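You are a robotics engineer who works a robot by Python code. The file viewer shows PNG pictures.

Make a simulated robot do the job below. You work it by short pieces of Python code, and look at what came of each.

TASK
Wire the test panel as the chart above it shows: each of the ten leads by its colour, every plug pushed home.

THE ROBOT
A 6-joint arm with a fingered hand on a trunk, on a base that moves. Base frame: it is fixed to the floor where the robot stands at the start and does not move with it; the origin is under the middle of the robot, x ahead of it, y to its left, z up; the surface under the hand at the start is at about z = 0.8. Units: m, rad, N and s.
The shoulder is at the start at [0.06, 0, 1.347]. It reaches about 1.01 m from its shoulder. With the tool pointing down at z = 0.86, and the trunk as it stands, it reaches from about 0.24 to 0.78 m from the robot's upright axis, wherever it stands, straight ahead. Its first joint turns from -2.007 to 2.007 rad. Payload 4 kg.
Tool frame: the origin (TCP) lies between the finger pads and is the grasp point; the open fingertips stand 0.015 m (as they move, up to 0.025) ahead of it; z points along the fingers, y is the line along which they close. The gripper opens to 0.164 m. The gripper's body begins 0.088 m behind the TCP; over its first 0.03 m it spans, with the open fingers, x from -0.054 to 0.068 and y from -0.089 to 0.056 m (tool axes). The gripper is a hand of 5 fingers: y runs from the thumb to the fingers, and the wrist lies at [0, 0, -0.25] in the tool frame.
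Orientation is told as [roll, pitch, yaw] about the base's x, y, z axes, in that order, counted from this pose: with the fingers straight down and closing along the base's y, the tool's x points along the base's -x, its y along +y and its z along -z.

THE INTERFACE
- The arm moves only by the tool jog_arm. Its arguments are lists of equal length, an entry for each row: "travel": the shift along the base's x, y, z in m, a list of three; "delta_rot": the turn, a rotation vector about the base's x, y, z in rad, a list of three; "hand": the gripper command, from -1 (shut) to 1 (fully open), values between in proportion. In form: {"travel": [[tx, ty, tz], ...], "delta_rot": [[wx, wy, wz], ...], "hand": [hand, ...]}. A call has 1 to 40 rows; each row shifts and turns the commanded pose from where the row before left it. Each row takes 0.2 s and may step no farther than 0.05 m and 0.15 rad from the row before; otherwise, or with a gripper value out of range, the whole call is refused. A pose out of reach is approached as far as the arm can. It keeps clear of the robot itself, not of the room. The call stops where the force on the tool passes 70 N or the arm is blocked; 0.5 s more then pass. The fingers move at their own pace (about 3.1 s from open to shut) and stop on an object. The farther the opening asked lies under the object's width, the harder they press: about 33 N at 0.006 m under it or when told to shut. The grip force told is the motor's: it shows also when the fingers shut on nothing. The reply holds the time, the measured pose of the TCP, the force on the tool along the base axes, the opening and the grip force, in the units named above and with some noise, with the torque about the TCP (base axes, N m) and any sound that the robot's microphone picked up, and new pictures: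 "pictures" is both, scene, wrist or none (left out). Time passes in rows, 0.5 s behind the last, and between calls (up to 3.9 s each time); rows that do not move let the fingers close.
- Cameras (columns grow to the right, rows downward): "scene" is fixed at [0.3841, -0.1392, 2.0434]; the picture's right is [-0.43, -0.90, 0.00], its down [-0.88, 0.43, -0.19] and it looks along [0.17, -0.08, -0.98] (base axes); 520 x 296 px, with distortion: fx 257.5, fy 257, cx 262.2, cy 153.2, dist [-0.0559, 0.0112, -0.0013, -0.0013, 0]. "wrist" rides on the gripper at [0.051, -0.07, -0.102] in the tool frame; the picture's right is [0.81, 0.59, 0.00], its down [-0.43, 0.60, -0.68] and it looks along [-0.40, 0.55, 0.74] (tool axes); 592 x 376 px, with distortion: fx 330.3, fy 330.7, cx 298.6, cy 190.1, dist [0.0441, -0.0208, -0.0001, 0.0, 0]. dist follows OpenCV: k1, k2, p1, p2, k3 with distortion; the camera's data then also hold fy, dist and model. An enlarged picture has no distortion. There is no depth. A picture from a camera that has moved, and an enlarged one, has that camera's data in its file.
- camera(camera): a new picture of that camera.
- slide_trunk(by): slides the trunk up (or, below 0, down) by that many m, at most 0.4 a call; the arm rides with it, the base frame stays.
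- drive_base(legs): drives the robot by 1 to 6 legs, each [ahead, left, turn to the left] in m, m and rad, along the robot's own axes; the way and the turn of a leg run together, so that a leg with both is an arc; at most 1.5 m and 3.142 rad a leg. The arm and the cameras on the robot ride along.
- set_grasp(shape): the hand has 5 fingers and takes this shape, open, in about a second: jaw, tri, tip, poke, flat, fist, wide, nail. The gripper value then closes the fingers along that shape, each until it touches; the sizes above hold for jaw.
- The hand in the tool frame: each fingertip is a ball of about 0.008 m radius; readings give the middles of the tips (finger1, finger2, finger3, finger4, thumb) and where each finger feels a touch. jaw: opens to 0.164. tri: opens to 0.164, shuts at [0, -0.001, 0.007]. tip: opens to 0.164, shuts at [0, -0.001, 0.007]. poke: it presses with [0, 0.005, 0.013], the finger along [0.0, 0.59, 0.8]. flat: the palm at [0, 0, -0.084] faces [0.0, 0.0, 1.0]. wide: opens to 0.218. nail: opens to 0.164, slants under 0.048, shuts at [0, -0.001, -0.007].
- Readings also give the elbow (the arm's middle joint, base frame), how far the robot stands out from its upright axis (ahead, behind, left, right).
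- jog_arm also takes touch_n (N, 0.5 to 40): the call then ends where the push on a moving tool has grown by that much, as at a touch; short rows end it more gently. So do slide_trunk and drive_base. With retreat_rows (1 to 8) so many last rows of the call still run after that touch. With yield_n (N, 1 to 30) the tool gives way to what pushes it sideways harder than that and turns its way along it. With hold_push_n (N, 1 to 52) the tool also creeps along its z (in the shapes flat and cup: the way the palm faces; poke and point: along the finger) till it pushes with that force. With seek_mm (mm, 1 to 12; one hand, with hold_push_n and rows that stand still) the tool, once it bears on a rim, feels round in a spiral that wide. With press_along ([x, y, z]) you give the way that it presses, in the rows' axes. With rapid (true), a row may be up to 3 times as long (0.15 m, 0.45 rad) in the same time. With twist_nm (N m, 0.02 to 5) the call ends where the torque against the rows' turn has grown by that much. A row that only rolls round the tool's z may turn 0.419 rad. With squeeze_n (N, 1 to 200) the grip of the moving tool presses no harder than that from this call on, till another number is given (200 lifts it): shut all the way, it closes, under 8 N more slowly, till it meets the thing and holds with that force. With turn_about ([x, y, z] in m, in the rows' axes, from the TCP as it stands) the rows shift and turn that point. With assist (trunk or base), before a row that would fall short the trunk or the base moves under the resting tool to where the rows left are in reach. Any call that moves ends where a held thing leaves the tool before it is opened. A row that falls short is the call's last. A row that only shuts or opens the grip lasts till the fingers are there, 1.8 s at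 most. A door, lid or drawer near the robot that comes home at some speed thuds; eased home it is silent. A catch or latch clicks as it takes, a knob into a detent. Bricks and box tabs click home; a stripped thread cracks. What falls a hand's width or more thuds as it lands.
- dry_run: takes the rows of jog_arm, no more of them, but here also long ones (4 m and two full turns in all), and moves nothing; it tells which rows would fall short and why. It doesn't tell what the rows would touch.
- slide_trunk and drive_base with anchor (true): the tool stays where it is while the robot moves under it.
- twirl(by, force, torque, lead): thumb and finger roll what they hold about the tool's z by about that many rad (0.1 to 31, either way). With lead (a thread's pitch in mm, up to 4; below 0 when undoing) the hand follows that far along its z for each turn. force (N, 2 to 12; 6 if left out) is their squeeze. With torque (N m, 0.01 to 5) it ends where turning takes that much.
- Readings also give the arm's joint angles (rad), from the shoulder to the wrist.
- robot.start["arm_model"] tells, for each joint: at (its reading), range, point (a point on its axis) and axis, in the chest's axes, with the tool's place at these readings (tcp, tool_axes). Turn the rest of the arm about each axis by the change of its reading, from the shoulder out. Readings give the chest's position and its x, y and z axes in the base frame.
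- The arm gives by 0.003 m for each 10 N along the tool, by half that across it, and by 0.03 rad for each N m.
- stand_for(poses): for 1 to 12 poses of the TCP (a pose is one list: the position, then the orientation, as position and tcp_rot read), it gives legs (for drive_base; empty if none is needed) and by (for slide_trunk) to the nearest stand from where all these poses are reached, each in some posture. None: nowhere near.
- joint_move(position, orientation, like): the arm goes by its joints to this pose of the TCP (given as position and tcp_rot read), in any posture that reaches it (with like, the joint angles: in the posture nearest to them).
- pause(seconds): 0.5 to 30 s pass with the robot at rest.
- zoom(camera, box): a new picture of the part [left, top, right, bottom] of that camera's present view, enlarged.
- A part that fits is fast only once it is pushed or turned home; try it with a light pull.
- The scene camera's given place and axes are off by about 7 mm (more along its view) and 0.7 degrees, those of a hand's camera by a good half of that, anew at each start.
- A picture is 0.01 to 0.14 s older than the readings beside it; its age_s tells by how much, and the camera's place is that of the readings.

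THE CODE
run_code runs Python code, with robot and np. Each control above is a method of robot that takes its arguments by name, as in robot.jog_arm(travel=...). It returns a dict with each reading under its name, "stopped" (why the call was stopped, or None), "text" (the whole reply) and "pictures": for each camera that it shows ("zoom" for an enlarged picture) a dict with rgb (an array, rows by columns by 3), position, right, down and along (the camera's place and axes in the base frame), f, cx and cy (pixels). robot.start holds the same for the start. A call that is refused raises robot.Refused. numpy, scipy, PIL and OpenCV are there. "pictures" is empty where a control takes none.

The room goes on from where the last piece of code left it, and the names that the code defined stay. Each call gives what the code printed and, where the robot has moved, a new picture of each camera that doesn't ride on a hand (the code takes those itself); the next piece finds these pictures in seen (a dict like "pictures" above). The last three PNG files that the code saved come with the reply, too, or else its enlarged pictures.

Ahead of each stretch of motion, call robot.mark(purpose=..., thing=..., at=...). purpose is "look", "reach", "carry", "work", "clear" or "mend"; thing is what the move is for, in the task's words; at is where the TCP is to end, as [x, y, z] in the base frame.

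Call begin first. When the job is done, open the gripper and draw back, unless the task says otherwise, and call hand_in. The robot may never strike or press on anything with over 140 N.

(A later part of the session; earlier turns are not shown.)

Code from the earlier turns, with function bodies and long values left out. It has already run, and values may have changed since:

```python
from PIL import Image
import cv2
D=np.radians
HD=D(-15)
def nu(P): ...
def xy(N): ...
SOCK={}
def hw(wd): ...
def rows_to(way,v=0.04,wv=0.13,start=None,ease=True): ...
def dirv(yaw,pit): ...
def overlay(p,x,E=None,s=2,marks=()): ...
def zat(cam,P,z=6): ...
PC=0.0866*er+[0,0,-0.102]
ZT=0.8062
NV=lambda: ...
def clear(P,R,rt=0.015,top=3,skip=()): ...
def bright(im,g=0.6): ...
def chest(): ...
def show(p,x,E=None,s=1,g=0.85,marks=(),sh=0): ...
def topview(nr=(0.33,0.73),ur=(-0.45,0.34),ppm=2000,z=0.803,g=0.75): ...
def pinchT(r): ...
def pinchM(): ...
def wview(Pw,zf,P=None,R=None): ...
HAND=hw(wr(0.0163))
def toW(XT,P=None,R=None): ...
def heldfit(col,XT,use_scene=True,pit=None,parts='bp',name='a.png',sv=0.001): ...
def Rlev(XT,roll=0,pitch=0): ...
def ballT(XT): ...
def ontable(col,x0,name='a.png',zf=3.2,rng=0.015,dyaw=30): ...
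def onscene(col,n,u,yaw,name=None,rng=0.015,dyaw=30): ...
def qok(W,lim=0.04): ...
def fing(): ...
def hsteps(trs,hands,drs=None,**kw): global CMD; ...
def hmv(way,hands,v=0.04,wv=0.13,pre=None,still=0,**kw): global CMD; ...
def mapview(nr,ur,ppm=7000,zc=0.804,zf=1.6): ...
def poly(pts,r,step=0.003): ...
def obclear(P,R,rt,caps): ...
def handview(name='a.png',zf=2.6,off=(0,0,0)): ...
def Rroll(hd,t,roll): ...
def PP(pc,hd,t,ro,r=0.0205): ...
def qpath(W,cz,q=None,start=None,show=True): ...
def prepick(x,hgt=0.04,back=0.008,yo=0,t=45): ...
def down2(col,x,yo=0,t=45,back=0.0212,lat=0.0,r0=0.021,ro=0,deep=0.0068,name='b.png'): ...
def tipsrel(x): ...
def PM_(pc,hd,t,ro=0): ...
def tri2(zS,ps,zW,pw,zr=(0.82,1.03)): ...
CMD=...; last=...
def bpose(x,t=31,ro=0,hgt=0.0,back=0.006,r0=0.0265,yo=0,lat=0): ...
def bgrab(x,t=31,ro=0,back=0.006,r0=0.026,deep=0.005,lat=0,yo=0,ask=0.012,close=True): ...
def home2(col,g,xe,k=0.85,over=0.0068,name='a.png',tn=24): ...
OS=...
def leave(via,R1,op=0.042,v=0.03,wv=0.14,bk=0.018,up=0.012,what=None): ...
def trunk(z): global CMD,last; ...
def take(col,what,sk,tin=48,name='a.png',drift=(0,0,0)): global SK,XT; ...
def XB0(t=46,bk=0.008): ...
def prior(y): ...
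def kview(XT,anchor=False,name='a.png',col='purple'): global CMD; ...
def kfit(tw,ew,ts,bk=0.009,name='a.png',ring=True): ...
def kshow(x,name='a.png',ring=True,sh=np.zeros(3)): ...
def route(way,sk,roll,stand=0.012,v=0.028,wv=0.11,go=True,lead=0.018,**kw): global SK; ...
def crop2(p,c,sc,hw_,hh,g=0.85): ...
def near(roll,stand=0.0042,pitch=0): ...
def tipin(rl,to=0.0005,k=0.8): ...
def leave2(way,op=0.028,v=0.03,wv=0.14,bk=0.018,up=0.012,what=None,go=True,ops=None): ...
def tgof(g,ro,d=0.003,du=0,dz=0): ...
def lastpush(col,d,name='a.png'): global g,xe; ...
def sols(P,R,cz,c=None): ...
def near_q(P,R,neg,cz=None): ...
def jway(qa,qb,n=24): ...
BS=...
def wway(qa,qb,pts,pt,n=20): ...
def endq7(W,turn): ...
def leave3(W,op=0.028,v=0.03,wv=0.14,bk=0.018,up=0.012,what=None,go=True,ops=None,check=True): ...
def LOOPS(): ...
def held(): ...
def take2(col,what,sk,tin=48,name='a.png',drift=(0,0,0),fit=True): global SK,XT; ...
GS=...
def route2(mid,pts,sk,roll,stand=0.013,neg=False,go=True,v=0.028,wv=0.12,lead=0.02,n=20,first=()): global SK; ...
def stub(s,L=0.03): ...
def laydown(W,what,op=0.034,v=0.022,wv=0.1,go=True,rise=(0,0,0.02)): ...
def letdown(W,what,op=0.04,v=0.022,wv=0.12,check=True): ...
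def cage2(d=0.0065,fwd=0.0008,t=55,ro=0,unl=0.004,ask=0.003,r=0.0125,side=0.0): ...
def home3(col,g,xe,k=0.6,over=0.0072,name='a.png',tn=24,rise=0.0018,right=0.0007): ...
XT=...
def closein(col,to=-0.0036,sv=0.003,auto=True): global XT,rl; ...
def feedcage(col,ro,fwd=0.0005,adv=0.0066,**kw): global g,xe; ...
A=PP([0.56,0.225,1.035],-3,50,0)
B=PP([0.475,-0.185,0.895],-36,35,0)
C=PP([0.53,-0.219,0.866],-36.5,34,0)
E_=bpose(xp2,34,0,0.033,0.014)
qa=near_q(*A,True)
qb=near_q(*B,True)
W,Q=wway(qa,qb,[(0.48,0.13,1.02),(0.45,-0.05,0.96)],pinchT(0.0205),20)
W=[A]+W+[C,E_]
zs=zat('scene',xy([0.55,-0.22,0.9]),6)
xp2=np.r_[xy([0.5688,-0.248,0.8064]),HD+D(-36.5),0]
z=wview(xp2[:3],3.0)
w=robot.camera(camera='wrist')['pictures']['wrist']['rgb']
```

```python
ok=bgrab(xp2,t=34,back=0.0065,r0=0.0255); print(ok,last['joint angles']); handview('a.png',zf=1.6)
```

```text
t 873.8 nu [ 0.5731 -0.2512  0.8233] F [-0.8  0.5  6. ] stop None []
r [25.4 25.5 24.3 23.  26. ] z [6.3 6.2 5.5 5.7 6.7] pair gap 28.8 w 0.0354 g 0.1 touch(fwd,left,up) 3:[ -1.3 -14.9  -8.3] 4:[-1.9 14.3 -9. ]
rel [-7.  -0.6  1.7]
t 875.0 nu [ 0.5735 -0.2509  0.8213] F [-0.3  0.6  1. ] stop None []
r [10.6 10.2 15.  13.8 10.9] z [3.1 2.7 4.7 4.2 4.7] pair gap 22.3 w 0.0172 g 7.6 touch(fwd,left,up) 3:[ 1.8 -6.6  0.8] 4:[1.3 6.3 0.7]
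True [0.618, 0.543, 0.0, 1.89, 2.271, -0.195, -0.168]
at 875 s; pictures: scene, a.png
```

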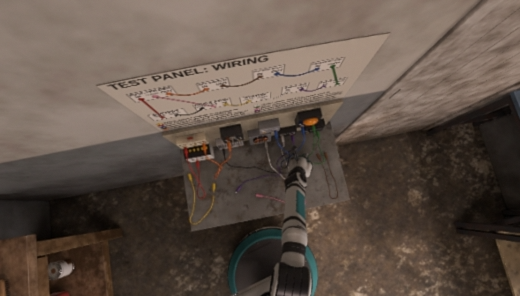

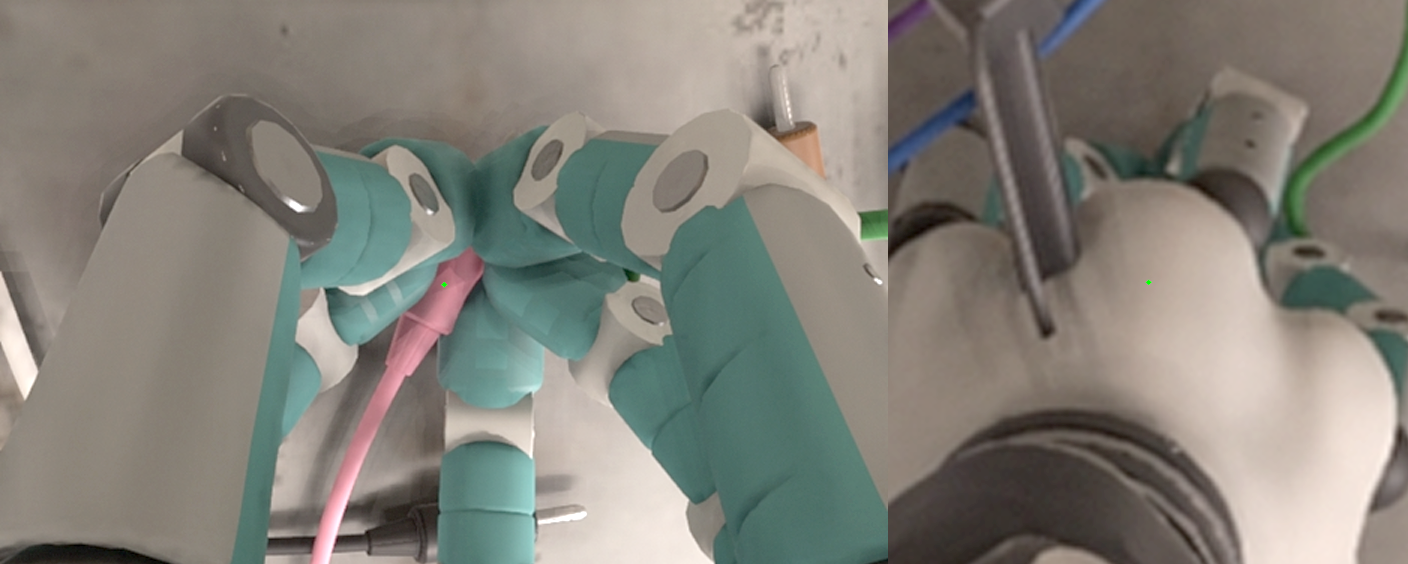

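```python
W0=[PM_([0.56,-0.242,0.826],-36.5,34),PM_([0.515,-0.213,0.842],-34,34)]; M=PM_([0.467,-0.104,0.828],55,34); E_=PM_([0.469,-0.101,0.8092],55,34)
qa=near_q(*W0[-1],True); qb=near_q(*M,False); print(np.round(qa,2),np.round(qb,2))
W1,Q=wway(qa,qb,[(0.465,-0.185,0.85),(0.455,-0.135,0.845)],pinchM(),14); print(np.round(Q.min(0),2),np.round(Q.max(0),2))
for P,R in W1[::2]: x=toW(XB0(34,0.002),P,R); print(np.round(nu(x[:3]),3),np.round(np.degrees([x[3]-HD,x[4]])),clear(P,R,0.015,1))
W=W0+W1+[E_]; print(qok(W))
```

```text
[ 0.6   0.36  0.    2.1   2.22 -0.17 -0.14] [ 0.77  0.43  0.    2.04  0.86  0.82 -0.24]
[ 0.62  0.22  0.    2.04  0.86 -0.1  -0.24] [ 0.81  0.43  0.    2.32  2.12  0.82 -0.15]
[ 0.508 -0.209  0.843] [-28.   1.] [(30.4, 'table', 'f4.0')]
[ 0.49  -0.198  0.846] [-17.   3.] [(33.1, 'table', 'f4.0')]
[ 0.472 -0.188  0.849] [-6.  4.] [(35.8, 'table', 'f4.0')]
[ 0.464 -0.17   0.849] [6. 4.] [(35.0, 'table', 'f4.0')]
[ 0.46  -0.149  0.847] [18.  4.] [(33.0, 'table', 'f4.0')]
[ 0.459 -0.129  0.842] [32.  3.] [(29.0, 'table', 'f4.0')]
[ 0.465 -0.111  0.833] [47.  1.] [(19.7, 'table', 'f4.0')]
True
at 875 s; pictures: none, as the robot has not moved
```

```python
ok=laydown(W,'pink plug, off the black lead',v=0.024,wv=0.12)
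Image.fromarray(topview()).save('b.png'); handview('a.png',zf=1.6)
```

```text
clear (54.0, 'plug_spaO', 'f5.2') [('BS', (-11.1, 'cam')), ('OS', (211.5, 'f1.2')), ('GS', (-8.6, 'f2.1')), ('RS', (291.6, 'cam'))]
t 879.5 nu [ 0.4727 -0.0962  0.8184] F [-0.1 -0.5  1.3] stop None []
r [ 9.8  9.8 14.9 13.8 10.9] z [3.2 3.  6.6 4.2 4.7] pair gap 22.9 w 0.0158 g 7.9 touch(fwd,left,up) 3:[ 1.5 -7.9  0.4] 4:[0.6 8.7 1.2]
at 885 s; pictures: scene, b.png, a.png
```

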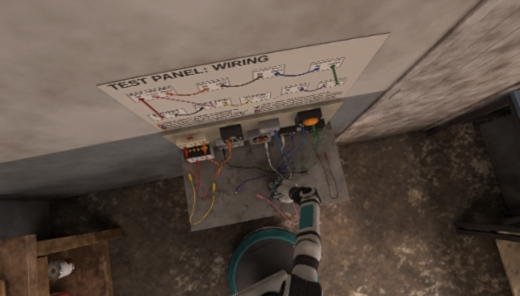

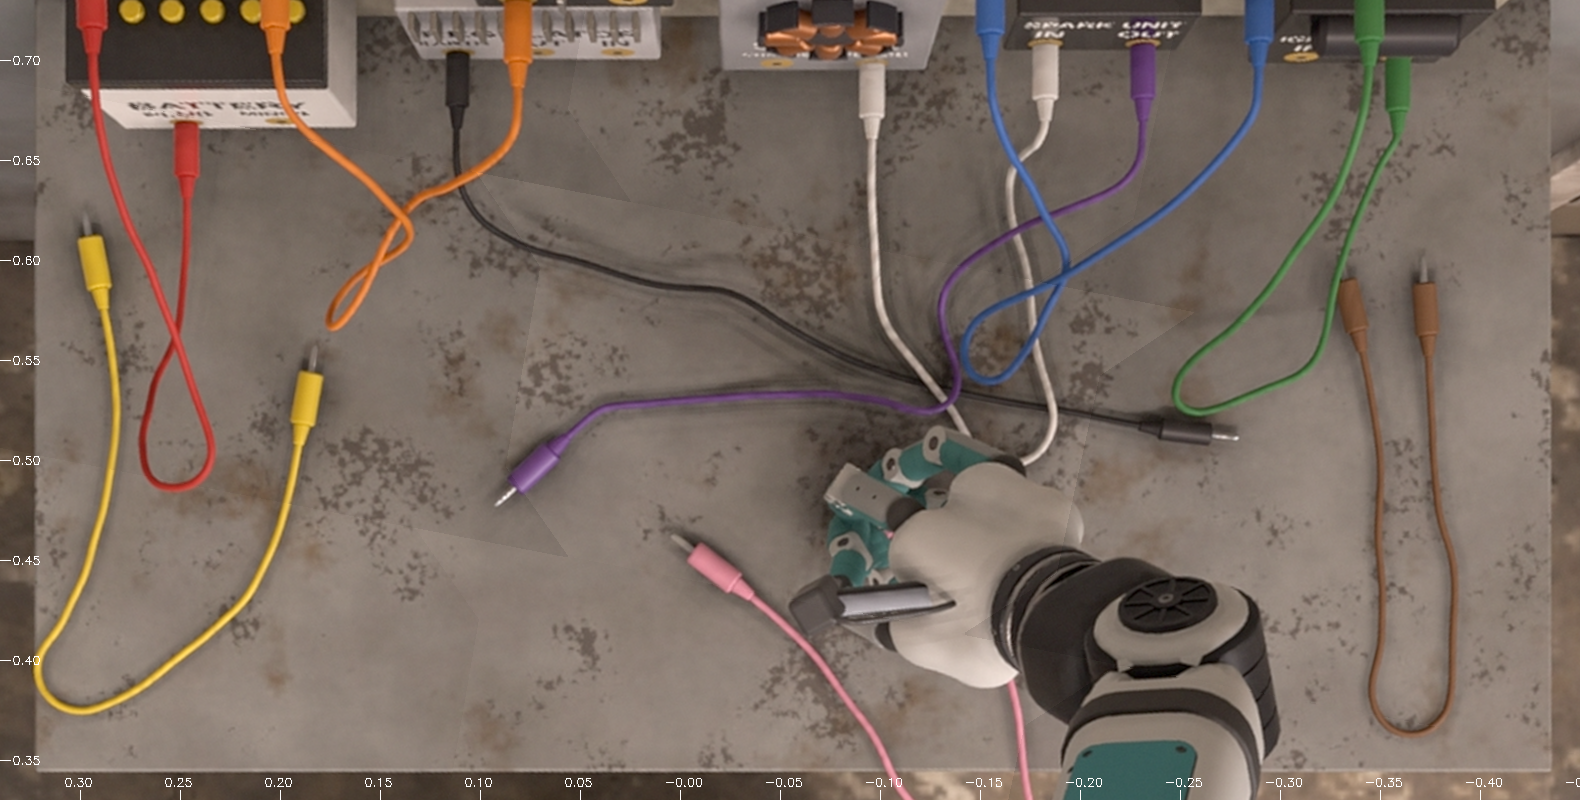

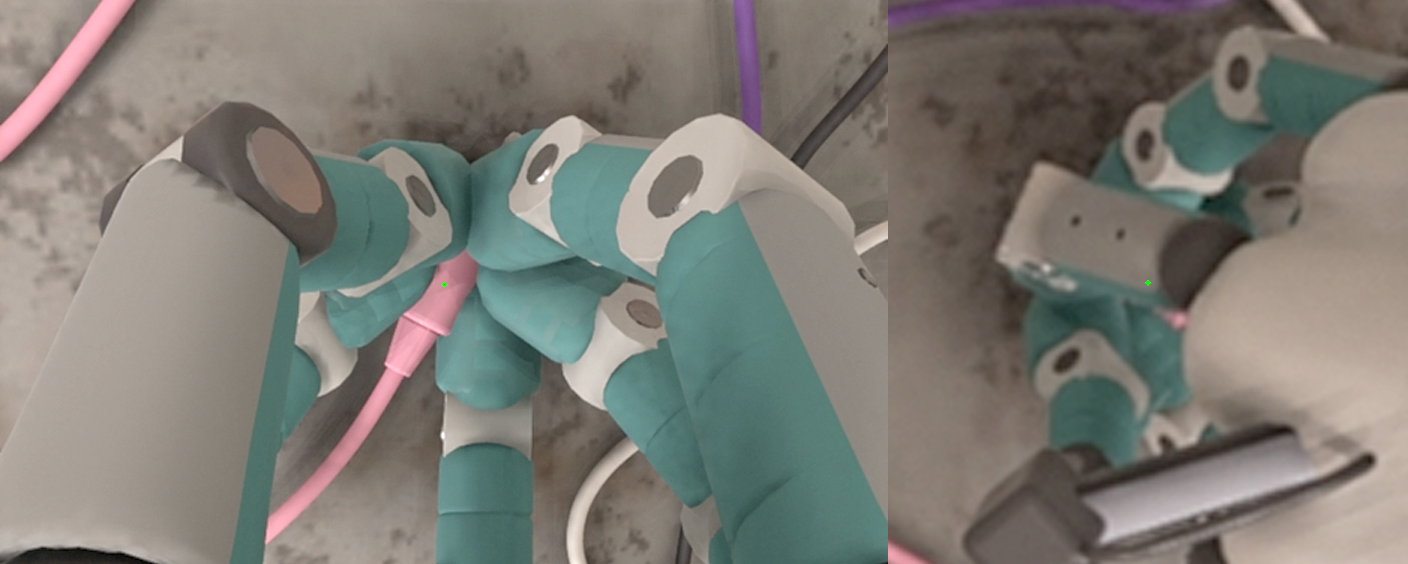

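```python
zs=zat('scene',xy([0.36,-0.13,0.8]),5); Image.fromarray(bright(overlay(zs,None,None,2),0.8)).save('b.png')
xv,i=onscene('purple',0.495,0.072,128,'a.png',0.006,10)
print(last['joint angles'])
for cz in (1.03,1.12,1.2,1.28):
    for t in (43,33):
        P,R=PP(nu(xv[:3]-dirv(xv[3],0)*0.0205)*[1,1,0]+[0,0,0.8085],np.degrees(xv[3]-HD),t,0); a_,b_=sols(P,R,cz); print(cz,t,np.round(a_,2),clear(P,R,0.021,1,skip=('table',)),obclear(P,R,0.021,BS),obclear(P,R,0.021,OS))
```

```text
purple nu [0.4953 0.0731 0.8067] yaw 133.3 [75] 0.53 [0.1 0.2 0.4 0.4 1.6]
[0.759, 0.464, 0.0, 2.037, 0.888, 0.799, -0.276]
1.03 43 [ 0.37  0.88  0.    1.35  0.45  1.54 -0.72] [(6.4, 'fla', 'wrist')] (15.2, 'wrist') (53.2, 'f2.2')
1.03 33 [ 0.33  0.77  0.    1.48  0.38  1.36 -0.69] [(28.8, 'key', 'wrist')] (49.8, 'wrist') (43.8, 'wrist')
1.12 43 [ 0.37  1.05  0.    1.3   0.46  1.43 -0.78] [(6.4, 'fla', 'wrist')] (15.2, 'wrist') (53.2, 'f2.2')
1.12 33 [ 0.33  0.93  0.    1.45  0.4   1.23 -0.74] [(28.8, 'key', 'wrist')] (49.8, 'wrist') (43.8, 'wrist')
1.2 43 [ 0.37  1.22  0.    1.2   0.46  1.36 -0.81] [(6.4, 'fla', 'wrist')] (15.2, 'wrist') (53.2, 'f2.2')
1.2 33 [ 0.33  1.1   0.    1.38  0.41  1.15 -0.78] [(28.8, 'key', 'wrist')] (49.8, 'wrist') (43.8, 'wrist')
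1.28 43 [ 0.37  1.42  0.    1.04  0.47  1.33 -0.83] [(6.4, 'fla', 'wrist')] (15.2, 'wrist') (53.2, 'f2.2')
1.28 33 [ 0.33  1.29  0.    1.25  0.42  1.1  -0.81] [(28.8, 'key', 'wrist')] (49.8, 'wrist') (43.8, 'wrist')
at 888 s; pictures: b.png, a.png
```

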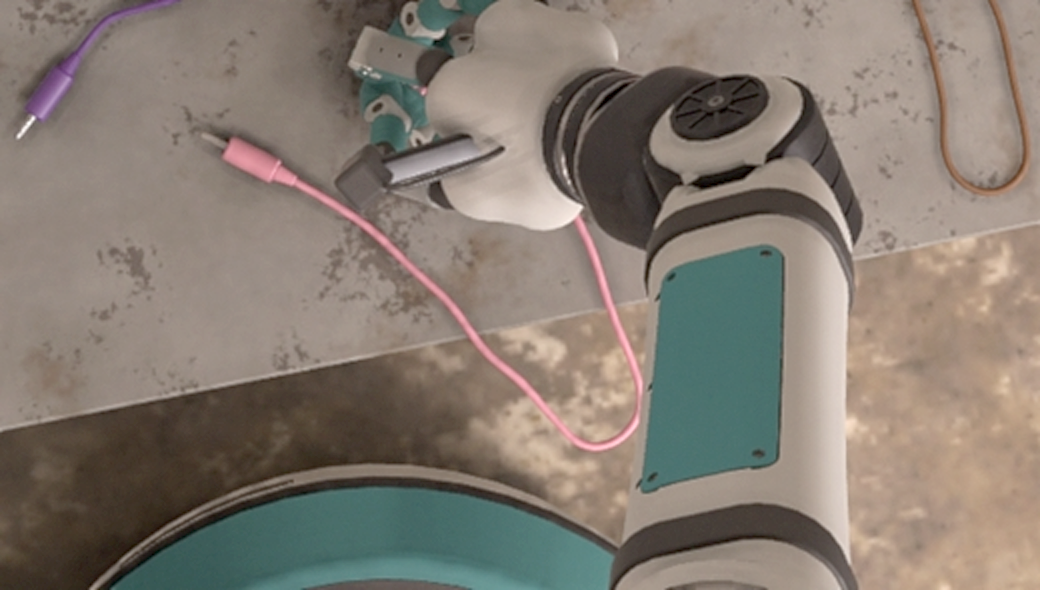

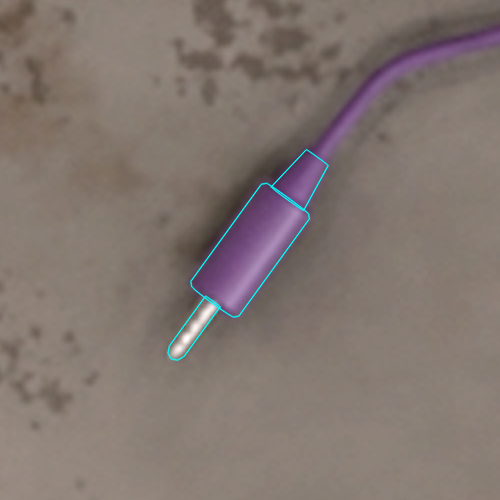

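```python
KS=poly([(0.654,0.1045,0.858),(0.62,0.10,0.85),(0.60,0.07,0.835),(0.585,0.0,0.815),(0.56,-0.06,0.806),(0.535,-0.13,0.803),(0.517,-0.23,0.803)],0.002)
W=[PP([0.485,-0.04,0.86],90,32,0),bpose(xv,29,0,0.03,0.012,0.0255,-3)]
qpath(W+[bpose(xv,30,0,0,0.0065,0.0255,-3)],chest()[2])
for hd in (90,100,110,120):
    P,R=PP([0.523,0.055,0.8085],hd,43,0); print(hd,np.round(near_q(P,R,False),2),np.round(near_q(P+[0,0,0.03],R,False),2)[5],clear(P,R,0.021,1,skip=('table',)),obclear(P,R,0.021,BS),obclear(P,R,0.021,OS),obclear(P,R,0.021,KS))
```

```text
[ 0.59  0.49  0.    1.8   0.58  1.13 -0.35] min|q6| 0.83
    [ 0.3   0.65  0.    1.58  0.37  1.3  -0.61] min|q6| 1.15
    [ 0.3   0.69  0.    1.59  0.39  1.26 -0.64] min|q6| 1.26
90 [ 0.48  0.68  0.    1.73  0.83  1.12 -0.44] 1.15 [(68.7, 'plug_flaO', 'wrist')] (26.6, 'wrist') (72.2, 'f1.2') (18.1, 'f3.2')
100 [ 0.46  0.73  0.    1.62  0.74  1.23 -0.49] 1.27 [(41.3, 'plug_flaO', 'wrist')] (7.6, 'wrist') (73.9, 'f2.2') (11.6, 'f3.2')
110 [ 0.44  0.79  0.    1.52  0.65  1.34 -0.54] 1.38 [(17.2, 'plug_flaO', 'wrist')] (-5.4, 'wrist') (66.4, 'f2.2') (5.8, 'f3.2')
120 [ 0.41  0.85  0.    1.41  0.56  1.44 -0.61] 1.48 [(1.6, 'plug_flaO', 'wrist')] (-7.1, 'wrist') (59.4, 'f2.2') (1.6, 'f3.2')
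at 888 s; pictures: none, as the robot has not moved
```

```python
letdown(W,'purple plug for ignition coil IN',op=0.035,v=0.026,wv=0.13)
xv,_=ontable('purple',xv,'a.png',rng=0.005,dyaw=8)
Image.fromarray(topview()).save('b.png')
```

```text
clear (12.2, 'table', 'f3.0') [('BS', (21.7, 'f2.2')), ('OS', (39.5, 'f2.2')), ('GS', (78.6, 'f3.2')), ('KS', (39.7, 'f3.2')), ('RS', (109.8, 'f2.1'))]
t 891.6 nu [0.4923 0.0746 0.8534] err [-1.8 -1.  -1.2] F [ 0.5 -0.5  1.3] stop None [] q [0.309, 0.639, 0.0, 1.588, 0.375, 1.299, -0.621]
purple nu [0.4964 0.0734 0.8069] d [1.1 0.2 0.2] yaw 132.7 pitch -2.8 [48] 0.2 [0.1 0.1 0.3 0.6 1.4]
at 892 s; pictures: scene, a.png, b.png
```

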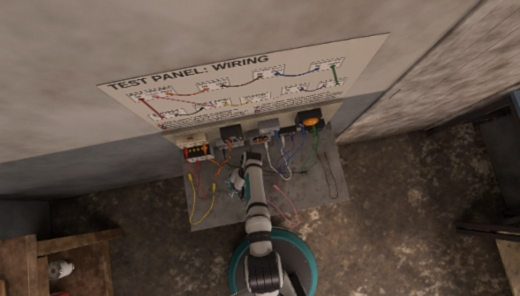

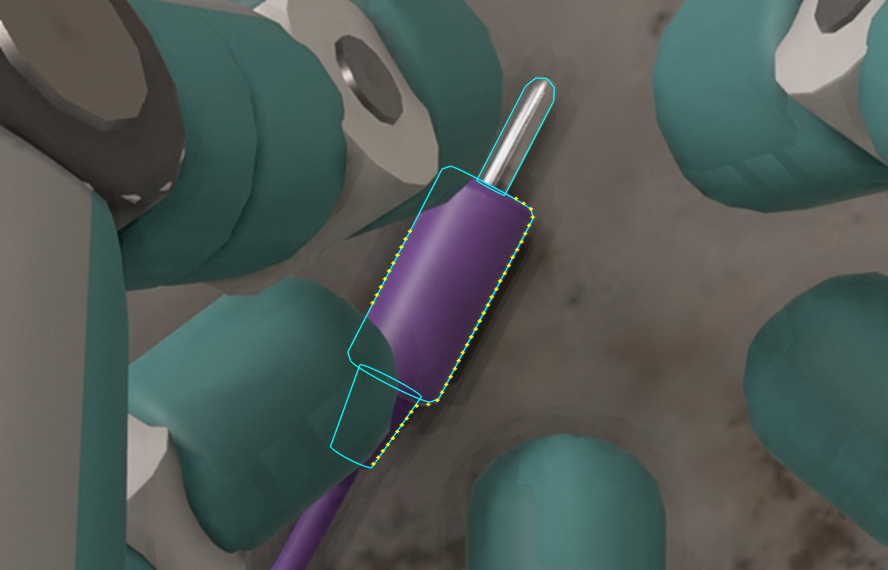

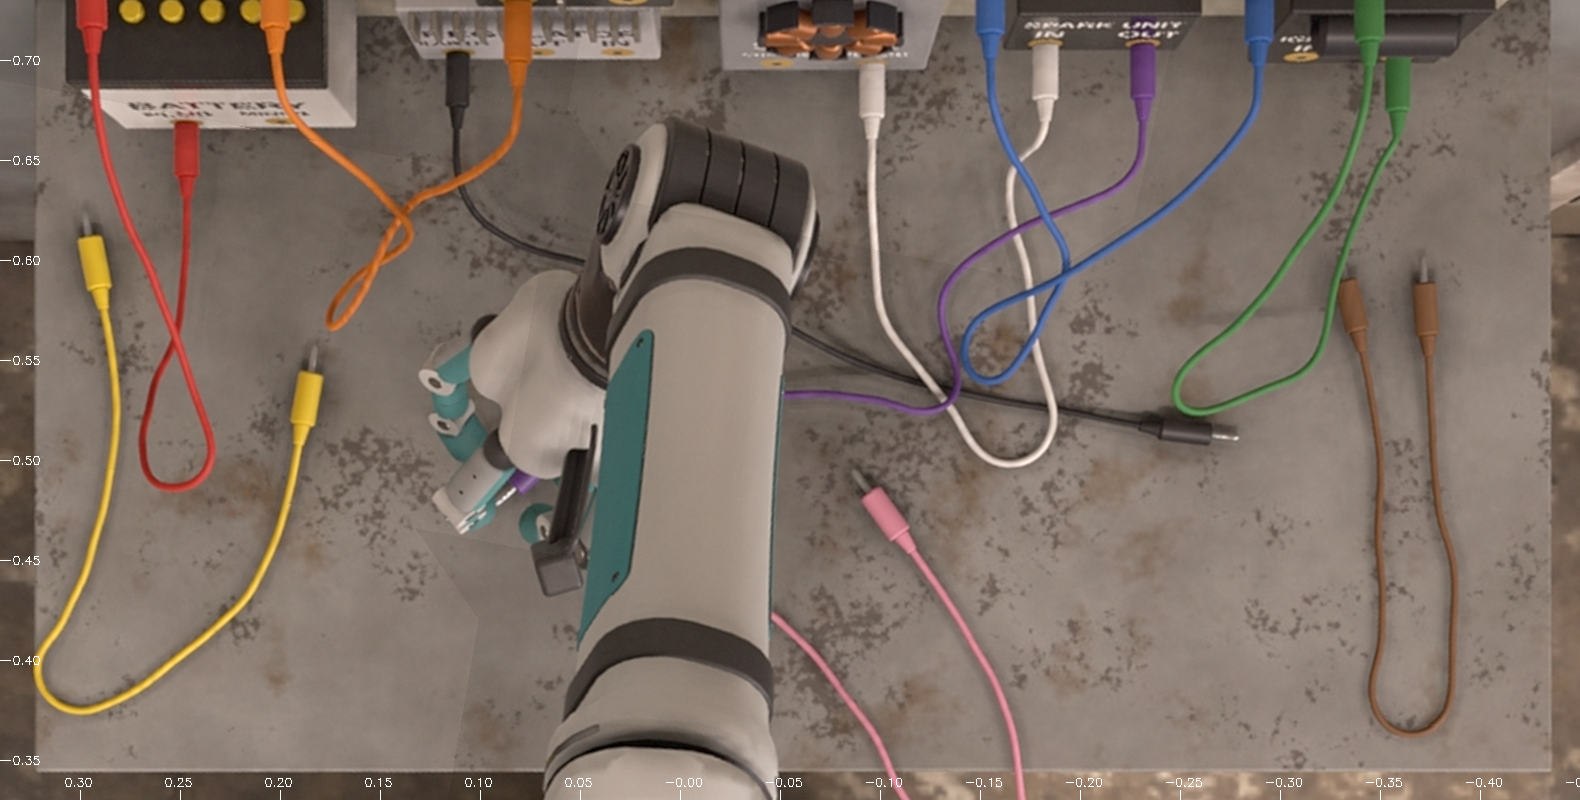

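```python
ok=bgrab(xv,t=30,back=0.0065,r0=0.0255,yo=-1); print(ok,last['joint angles'])
if ok:
    W=[PM_([0.499,0.069,0.819],128,30),PM_([0.515,0.064,0.824],95,31),PM_([0.528,0.060,0.818],66,33),PM_([0.529,0.060,0.8088],64,33)]
    ok=laydown(W,'purple plug, turned on the table',v=0.015,wv=0.13)
handview('a.png',zf=1.6)
```

```text
t 893.8 nu [0.492  0.0774 0.8215] F [-0.1 -1.9  6.3] stop None []
r [25.2 25.2 23.  24.1 24.5] z [6.8 5.7 4.1 4.7 6.7] pair gap 30.3 w 0.0351 g 0.1 touch(fwd,left,up) 3:[  5.1 -11.7  -8.5] 4:[ 5.6  9.5 -8. ]
rel [-7.4  1.8  1.9]
t 894.9 nu [0.4913 0.0785 0.8183] F [ 0.6 -1.   2.3] stop None []
r [ 9.8 10.3 15.5 14.  11.8] z [3.  2.4 4.1 4.4 4.2] pair gap 22.1 w 0.0195 g 8.0 touch(fwd,left,up) 3:[ 1.4 -6.1  0.2] 4:[1.1 7.5 1.2]
True [0.302, 0.707, 0.0, 1.581, 0.384, 1.264, -0.654]
clear (37.9, 'keyk', 'wrist') [('BS', (60.8, 'wrist')), ('OS', (42.9, 'wrist')), ('GS', (185.0, 'wrist')), ('KS', (22.2, 'f2.1')), ('RS', (117.1, 'f2.2'))]
t 897.9 nu [0.5303 0.0652 0.8184] F [-0.4 -0.8  0.3] stop None []
r [ 9.8  9.6 15.1 14.6 11.8] z [3.  2.9 5.3 4.8 4.2] pair gap 23.8 w 0.0176 g 8.2 touch(fwd,left,up) 3:[ 0.9 -6.3  0.6] 4:[1.1 6.7 0.7]
at 898 s; pictures: scene, a.png
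```

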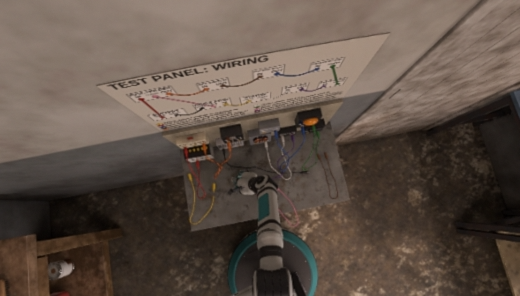

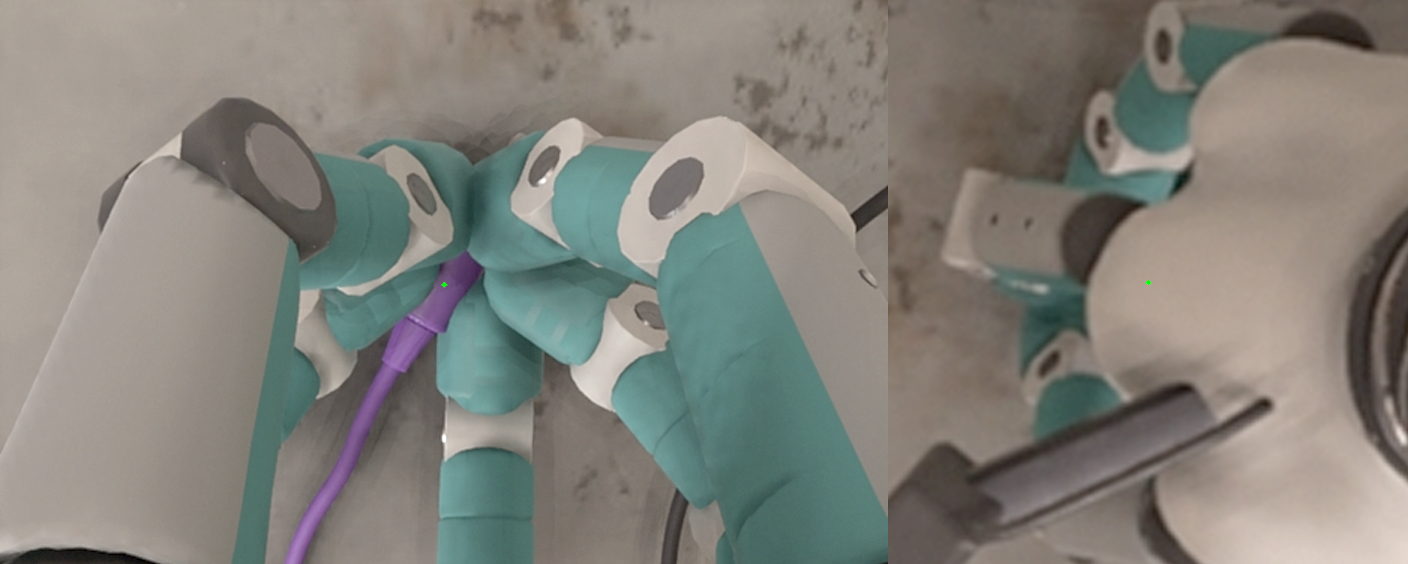

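```python
x0=np.r_[xy([0.529,0.062,ZT]),HD+D(76),0]
P,R=prepick(x0,0.021,0.002,0,43)
pre=[(np.array([0,0,0.0021]),hw(0.024)),(np.array([0,0,0.003]),hw(0.028)),(np.array([0,0,0.007]),hw(0.03))]
robot.mark(purpose='reach',thing='purple plug for ignition coil IN',at=P.tolist()); hmv([(P,R)],[hw(0.03)],v=0.012,wv=0.1,pre=pre,still=1)
xv,_=ontable('purple',x0,'a.png',zf=2.4,rng=0.012,dyaw=25)
Image.fromarray(mapview((0.47,0.59),(-0.04,0.10))).save('b.png')
```

```text
t 900.2 nu [0.5256 0.0479 0.8437] err [ 0.3  0.5 -0.7] F [-0.5  0.4  0.7] stop None [] q [0.511, 0.562, 0.0, 1.868, 0.958, 0.993, -0.363]
purple nu [0.5258 0.0576 0.8067] d [-3.2 -4.4  0.5] yaw 89.5 pitch -2.2 [39] 0.22 [0.2 0.1 0.4 0.7 1.6]
at 900 s; pictures: scene, a.png, b.png
```

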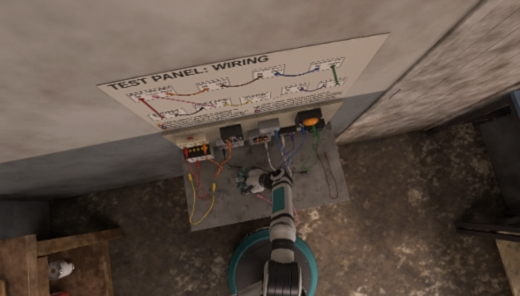

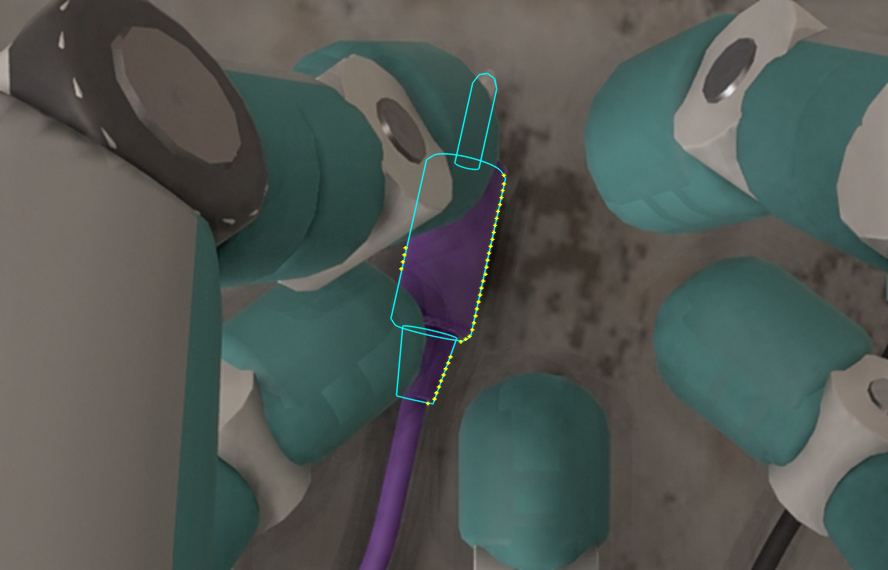

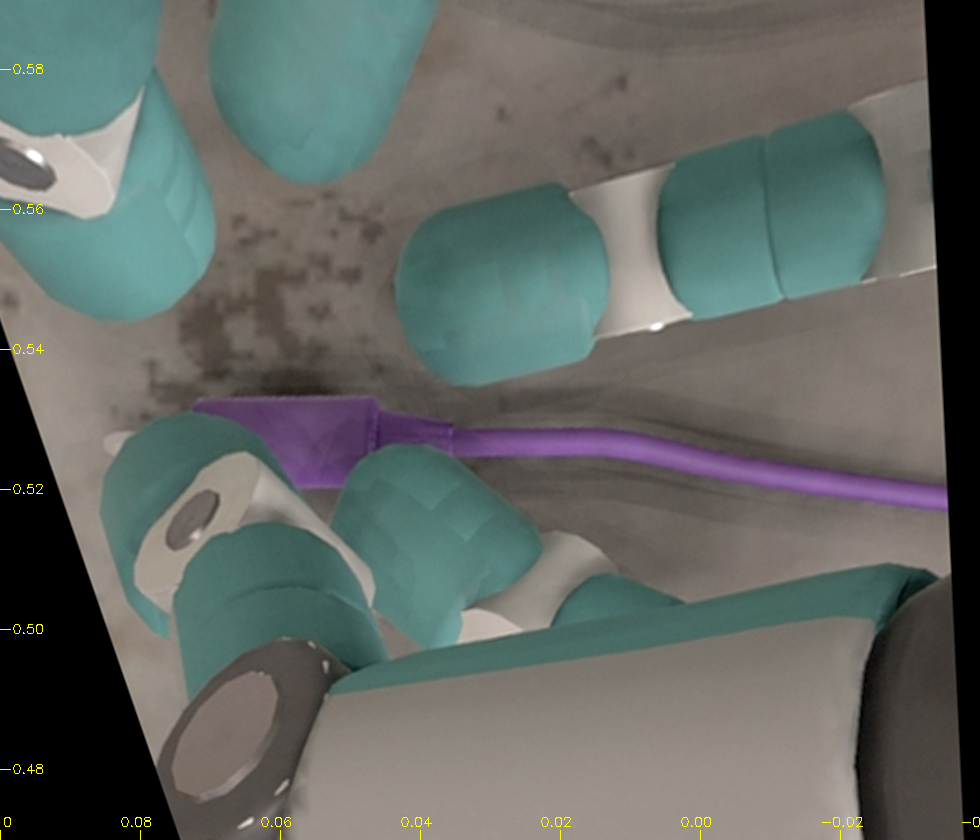

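```python
def pick2(col,x,what,sk,drift=(0,0,0),**kw):
    ok,x2=down2(col,x,**{**dict(t=43,back=0.0204,deep=0.0086),**kw}); tipsrel(x2); t=last['touch']
    if ok and last['contact_force'][2]>8 and t[2] is not None and t[3] is not None: return take2(col,what,sk,drift=drift),x2
    print('not closed'); return False,x2
ok,x2=pick2('purple',xv,'purple plug to ignition coil IN','coilI',drift=(-0.005,-0.002,0))
```

```text
t 902.5 nu [0.5269 0.0439 0.8209] F [ 1.1 -3.2 12. ] stop None []
r [20.3 20.7 17.8 17.5 21.3] z [7.1 6.4 5.1 4.9 5.2] pair gap 23.9 w 0.0262 g 0.1 touch(fwd,left,up) 3:[ -1.7 -11.3  -9.3] 4:[-2.4 10.8 -8.2]
purple nu [0.5261 0.0592 0.8067] d [0.3 1.5 0. ] yaw 91.9 pitch -2.2 [30] 0.26 [0.2 0.1 0.4 0.7 1.6]
rel [-21.4   0.6   1.6] Fz 12.0
1 [ 3.5 -2.1 23.5] z 830.1
2 [ -7.9 -20.1  13.8] z 820.8
3 [-22.3 -10.9   0.9] z 808.5
4 [-20.4  12.9   2.1] z 809.6
5 [-6.5 20.  15.3] z 822.2
t 904.0 nu [0.5267 0.0443 0.8163] F [-0.5 -2.7  9. ] stop None []
r [10.4 11.2 12.7 11.3 11.8] z [6.4 6.3 5.  4.9 6.2] pair gap 18.1 w 0.0113 g 8.1 touch(fwd,left,up) 3:[ 2.4 -5.1 -0.2] 4:[1.7 7.4 0.8]
t 905.4 nu [0.5244 0.045  0.8226] F [-0.5 -0.1  0.2] stop stopped in row 5: the held thing left the tool; the commande []
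r [ 8.5 10.1 12.7 10.8 11.8] z [5.3 4.8 5.  5.9 6.2] pair gap 17.0 w 0.0104 g 7.1 touch(fwd,left,up) 3:[ 1.7 -4.9  2.3] 4:[3.4 6.7 2.9]
held: yaw 88.8 pitch -14.8 pinch [-22.5  -0.1  -0.3] [35, 45] 0.43 [0.3 0.3 0.8 0.4 0.7] [-0.1  0.6  0. ]
in-hand pitch 57.9
at 906 s; pictures: scene, b.png, a.png
```

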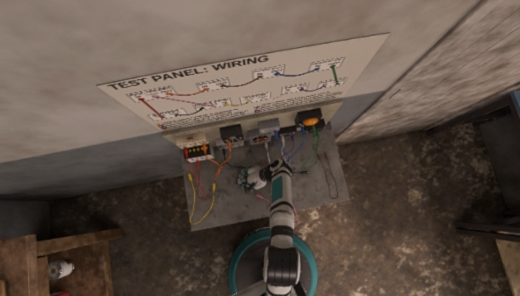

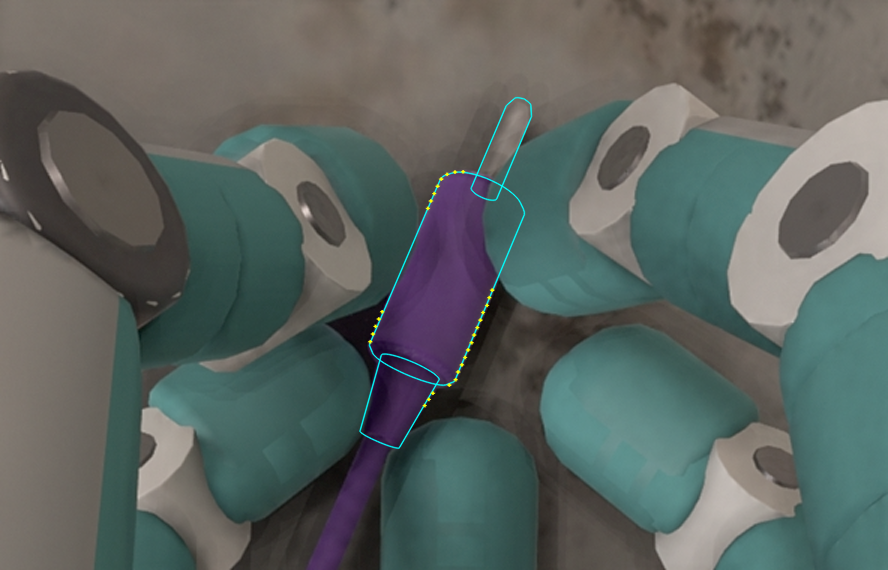

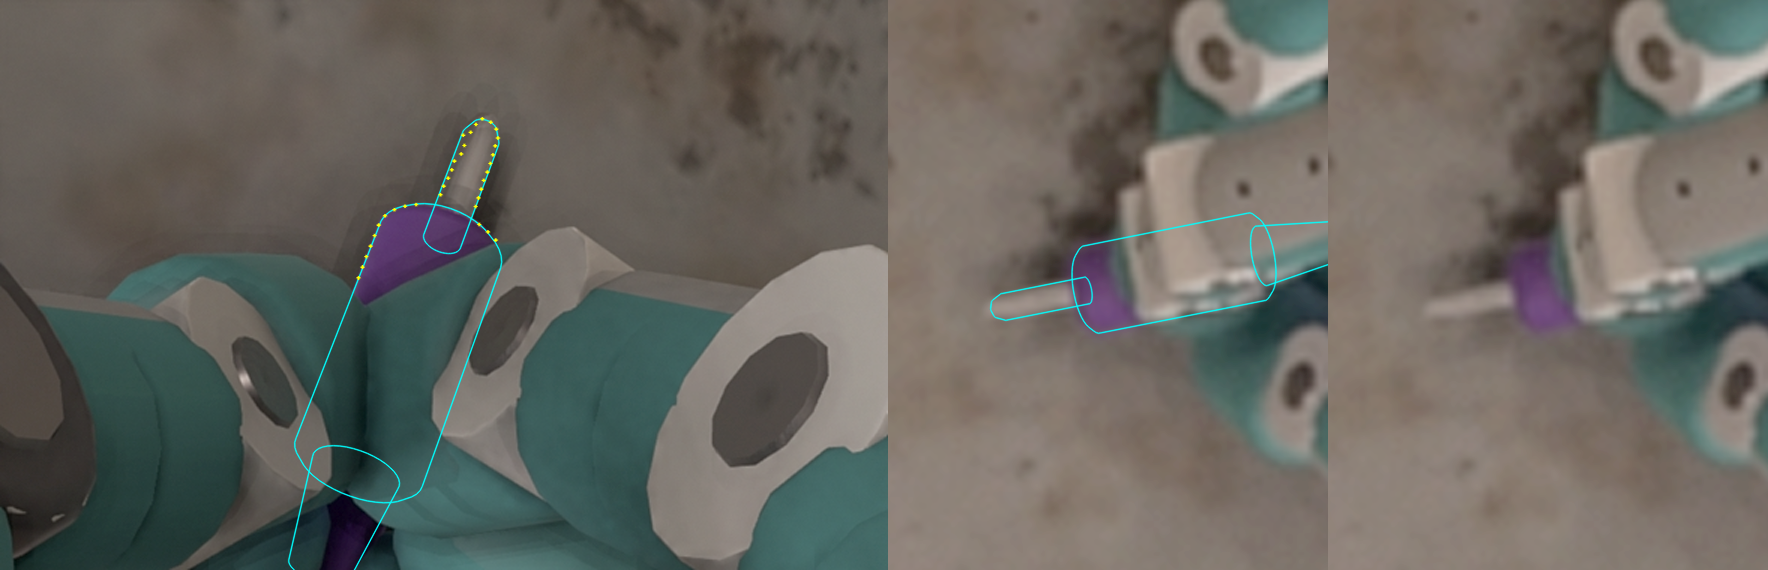

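```python
print(last['stopped'],HAND,hw(0.003))
hsteps([[0,0,0.003],[0,0,0.004],xy([-0.002,-0.001,0.005]),xy([-0.002,-0.001,0.004])],[hw(0.003)]*4,squeeze_n=8); fing()
XT=heldfit('purple',XT,True,name='a.png'); print('in-hand pitch',round(np.degrees(np.arcsin(XT[5])),1))
```

```text
stopped in row 5: the held thing left the tool; the commanded pose is now the measured one -0.9634146341463414 -0.9634146341463414
t 908.8 nu [0.521  0.0425 0.8384] F [-0.4  0.5 -0.2] stop None []
r [ 8.5 10.1 12.7 11.4 11.8] z [5.3 4.8 5.  4.7 6.2] pair gap 17.5 w 0.0105 g 8.1 touch(fwd,left,up) 3:[ 1.7 -5.3  2.3] 4:[4.2 6.4 1.6]
held: yaw 89.8 pitch -15.5 pinch [-22.4   0.5  -1.2] [30, 46] 0.37 [0.3 0.3 0.8 0.4 0.7] [-1.2  0.7 -0.1]
in-hand pitch 58.6
at 909 s; pictures: scene, a.png
```

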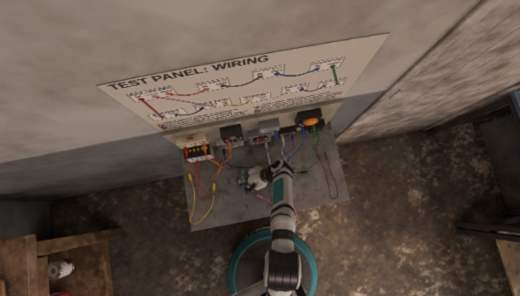

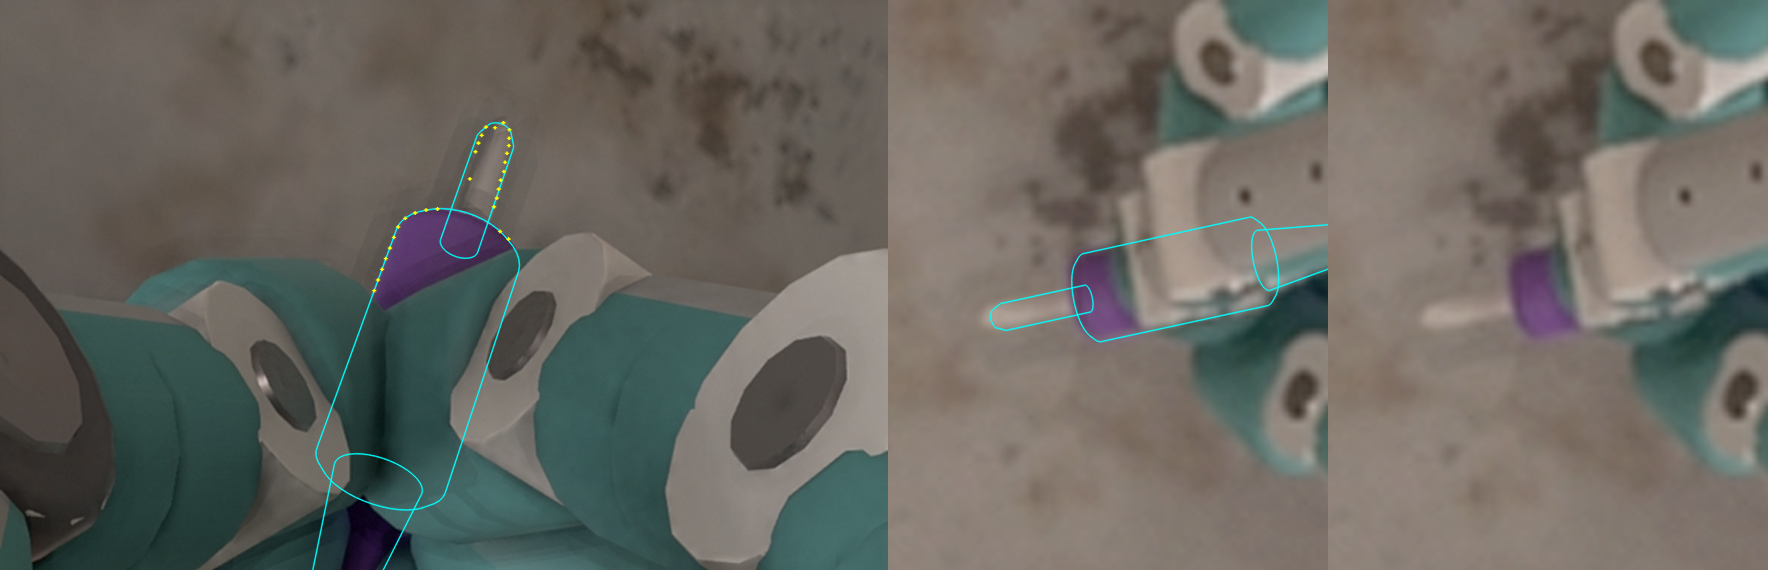

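```python
GS=poly([(0.652,-0.294,1.001),(0.62,-0.29,0.985),(0.59,-0.28,0.95),(0.56,-0.262,0.905),(0.535,-0.24,0.865),(0.52,-0.245,0.85),(0.53,-0.28,0.84),(0.55,-0.305,0.835),(0.6,-0.32,0.843),(0.652,-0.343,0.856)],0.002)
for ro in (0,4,8,12):
    Ri=Rlev(XT,D(ro)); tg=SOCK['coilI']+NV()*0.005-Ri@ballT(XT); R=Rroll(0,57,ro); P=SOCK['coilI']+xy(tgof(-0.001,ro,0))-R@pinchT(0.0125); cam=nu(P+R@PC)
    print(ro,clear(tg,Ri,0.012,2),'|',clear(P,R,0.0115,3),obclear(P,R,0.012,BS),obclear(P,R,0.012,GS[:25]),np.round(cam,3))
way=[([0.505,0.01,0.90],70,50,0),([0.455,-0.10,0.94],25,54,0),([0.455,-0.185,0.905],-5,57,4),([0.51,-0.20,0.88],-10,58,6),([0.56,-0.215,0.872],-12,58,7),([0.60,-0.272,0.862],-6,58,7)]
W=[PM_(*w) for w in way]; Ri=Rlev(XT,D(7)); W.append((SOCK['coilI']-NV()*0.012-Ri@ballT(XT),Ri))
for P,R in rows_to(W,0.022,0.2,start=CMD)[2]: print(np.round(nu(P+R@pinchM()),3),clear(P,R,0.012,1)[0],obclear(P,R,0.012,BS),obclear(P,R,0.012,GS))
qpath(W,chest()[2]);
```

```text
0 [(11.7, 'plug_coilE', 'f2.1'), (16.4, 'cyl', 'f1.1')] | [(5.3, 'cyl', 'f1.1'), (10.6, 'coil', 'f1.0'), (12.5, 'plug_coilE', 'f2.1')] (-7.1, 'cam') (-2.1, 'palm') [ 0.61  -0.247  0.983]
4 [(9.6, 'plug_coilE', 'f2.1'), (16.4, 'cyl', 'f1.1')] | [(5.3, 'cyl', 'f1.1'), (10.0, 'plug_coilE', 'f2.1'), (10.6, 'coil', 'f1.0')] (0.1, 'cam') (4.7, 'palm') [ 0.61  -0.256  0.986]
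8 [(7.5, 'plug_coilE', 'f2.1'), (16.5, 'cyl', 'f1.1')] | [(5.5, 'cyl', 'f1.1'), (7.4, 'plug_coilE', 'f2.1'), (10.6, 'coil', 'f1.0')] (8.6, 'cam') (4.2, 'cam') [ 0.61  -0.265  0.989]
12 [(5.6, 'plug_coilE', 'f2.1'), (16.7, 'cyl', 'f1.1')] | [(4.8, 'plug_coilE', 'f2.1'), (5.7, 'cyl', 'f1.1'), (10.6, 'coil', 'f1.0')] (17.7, 'cam') (-0.3, 'cam') [ 0.61  -0.275  0.991]
[0.519 0.036 0.839] (27.1, 'table', 'f3.0') (37.3, 'wrist') (119.2, 'wrist')
[0.515 0.028 0.858] (46.1, 'table', 'f4.0') (60.8, 'wrist') (127.3, 'wrist')
[0.51  0.02  0.877] (65.0, 'table', 'f4.1') (75.9, 'palm') (139.9, 'wrist')
[0.506 0.012 0.896] (83.5, 'table', 'f4.1') (84.9, 'f3.2') (156.1, 'wrist')
[ 0.498 -0.004  0.905] (92.4, 'table', 'f4.1') (85.9, 'f3.2') (157.2, 'palm')
[ 0.49  -0.023  0.912] (98.8, 'table', 'f4.1') (85.3, 'f3.2') (156.7, 'f3.2')
[ 0.482 -0.041  0.919] (105.2, 'table', 'f4.1') (90.5, 'f3.2') (153.9, 'f3.2')
[ 0.473 -0.06   0.925] (111.6, 'table', 'f4.1') (96.5, 'f3.1') (150.4, 'f3.2')
[ 0.465 -0.078  0.932] (118.1, 'table', 'f4.1') (100.5, 'f2.1') (150.5, 'f3.2')
[ 0.457 -0.096  0.939] (124.6, 'table', 'f4.1') (103.2, 'f2.0') (152.8, 'f3.1')
[ 0.455 -0.115  0.934] (119.2, 'table', 'f3.1') (96.3, 'f2.0') (140.2, 'f2.1')
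[ 0.455 -0.135  0.926] (110.7, 'table', 'f3.1') (87.6, 'f2.0') (124.4, 'f2.1')
[ 0.455 -0.154  0.918] (102.1, 'table', 'f3.1') (81.6, 'f2.0') (108.9, 'f2.0')
[ 0.455 -0.174  0.91 ] (93.6, 'table', 'f3.1') (78.3, 'f1.0') (93.7, 'f2.0')
[ 0.463 -0.187  0.901] (85.0, 'table', 'f3.1') (68.4, 'f5.0') (77.4, 'f2.0')
[ 0.482 -0.192  0.893] (76.1, 'table', 'f3.1') (48.8, 'f5.0') (57.5, 'f2.0')
[ 0.501 -0.197  0.884] (67.2, 'table', 'f3.1') (31.1, 'f5.0') (38.1, 'f2.0')
[ 0.52  -0.203  0.878] (61.2, 'table', 'f3.1') (17.6, 'f5.0') (22.1, 'f2.0')
[ 0.54  -0.209  0.875] (57.8, 'table', 'f3.1') (4.1, 'f5.1') (9.6, 'f2.0')
[ 0.56  -0.215  0.872] (54.5, 'table', 'f3.1') (-4.1, 'f5.1') (-2.6, 'f2.1')
[ 0.572 -0.233  0.869] (51.5, 'table', 'f3.1') (1.8, 'f5.2') (-6.6, 'f3.1')
[ 0.584 -0.25   0.866] (48.5, 'table', 'f3.1') (17.0, 'f5.2') (3.0, 'f1.1')
[ 0.597 -0.267  0.863] (45.4, 'table', 'f3.1') (29.2, 'f5.2') (-8.6, 'f1.2')
[ 0.611 -0.282  0.859] (41.9, 'table', 'f3.1') (24.2, 'cam') (-7.8, 'f4.2')
[ 0.624 -0.293  0.856] (27.2, 'plug_coilE', 'f2.0') (22.7, 'cam') (-2.5, 'f3.1')
[ 0.63  -0.297  0.855] (19.5, 'plug_coilE', 'f2.0') (23.1, 'cam') (-6.7, 'f5.2')
    [ 0.63  0.43  0.    1.95  1.03  1.11 -0.37] min|q6| 1.11
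    [ 0.86  0.06  0.    2.39  1.47  0.78 -0.34] min|q6| 0.78
    [ 0.88  0.12  0.    2.48  2.16  0.6  -0.64] min|q6| 0.6
    [ 0.8   0.29  0.    2.35  2.43  0.59 -0.76] min|q6| 0.59
    [ 0.76  0.4   0.    2.2   2.49  0.54 -0.74] min|q6| 0.54
    [ 0.86  0.56  0.    1.95  2.09  0.57 -0.47] min|q6| 0.54
    [ 0.9   0.68  0.    1.77  1.85  0.63 -0.31] min|q6| 0.59
at 909 s; pictures: none, as the robot has not moved
```

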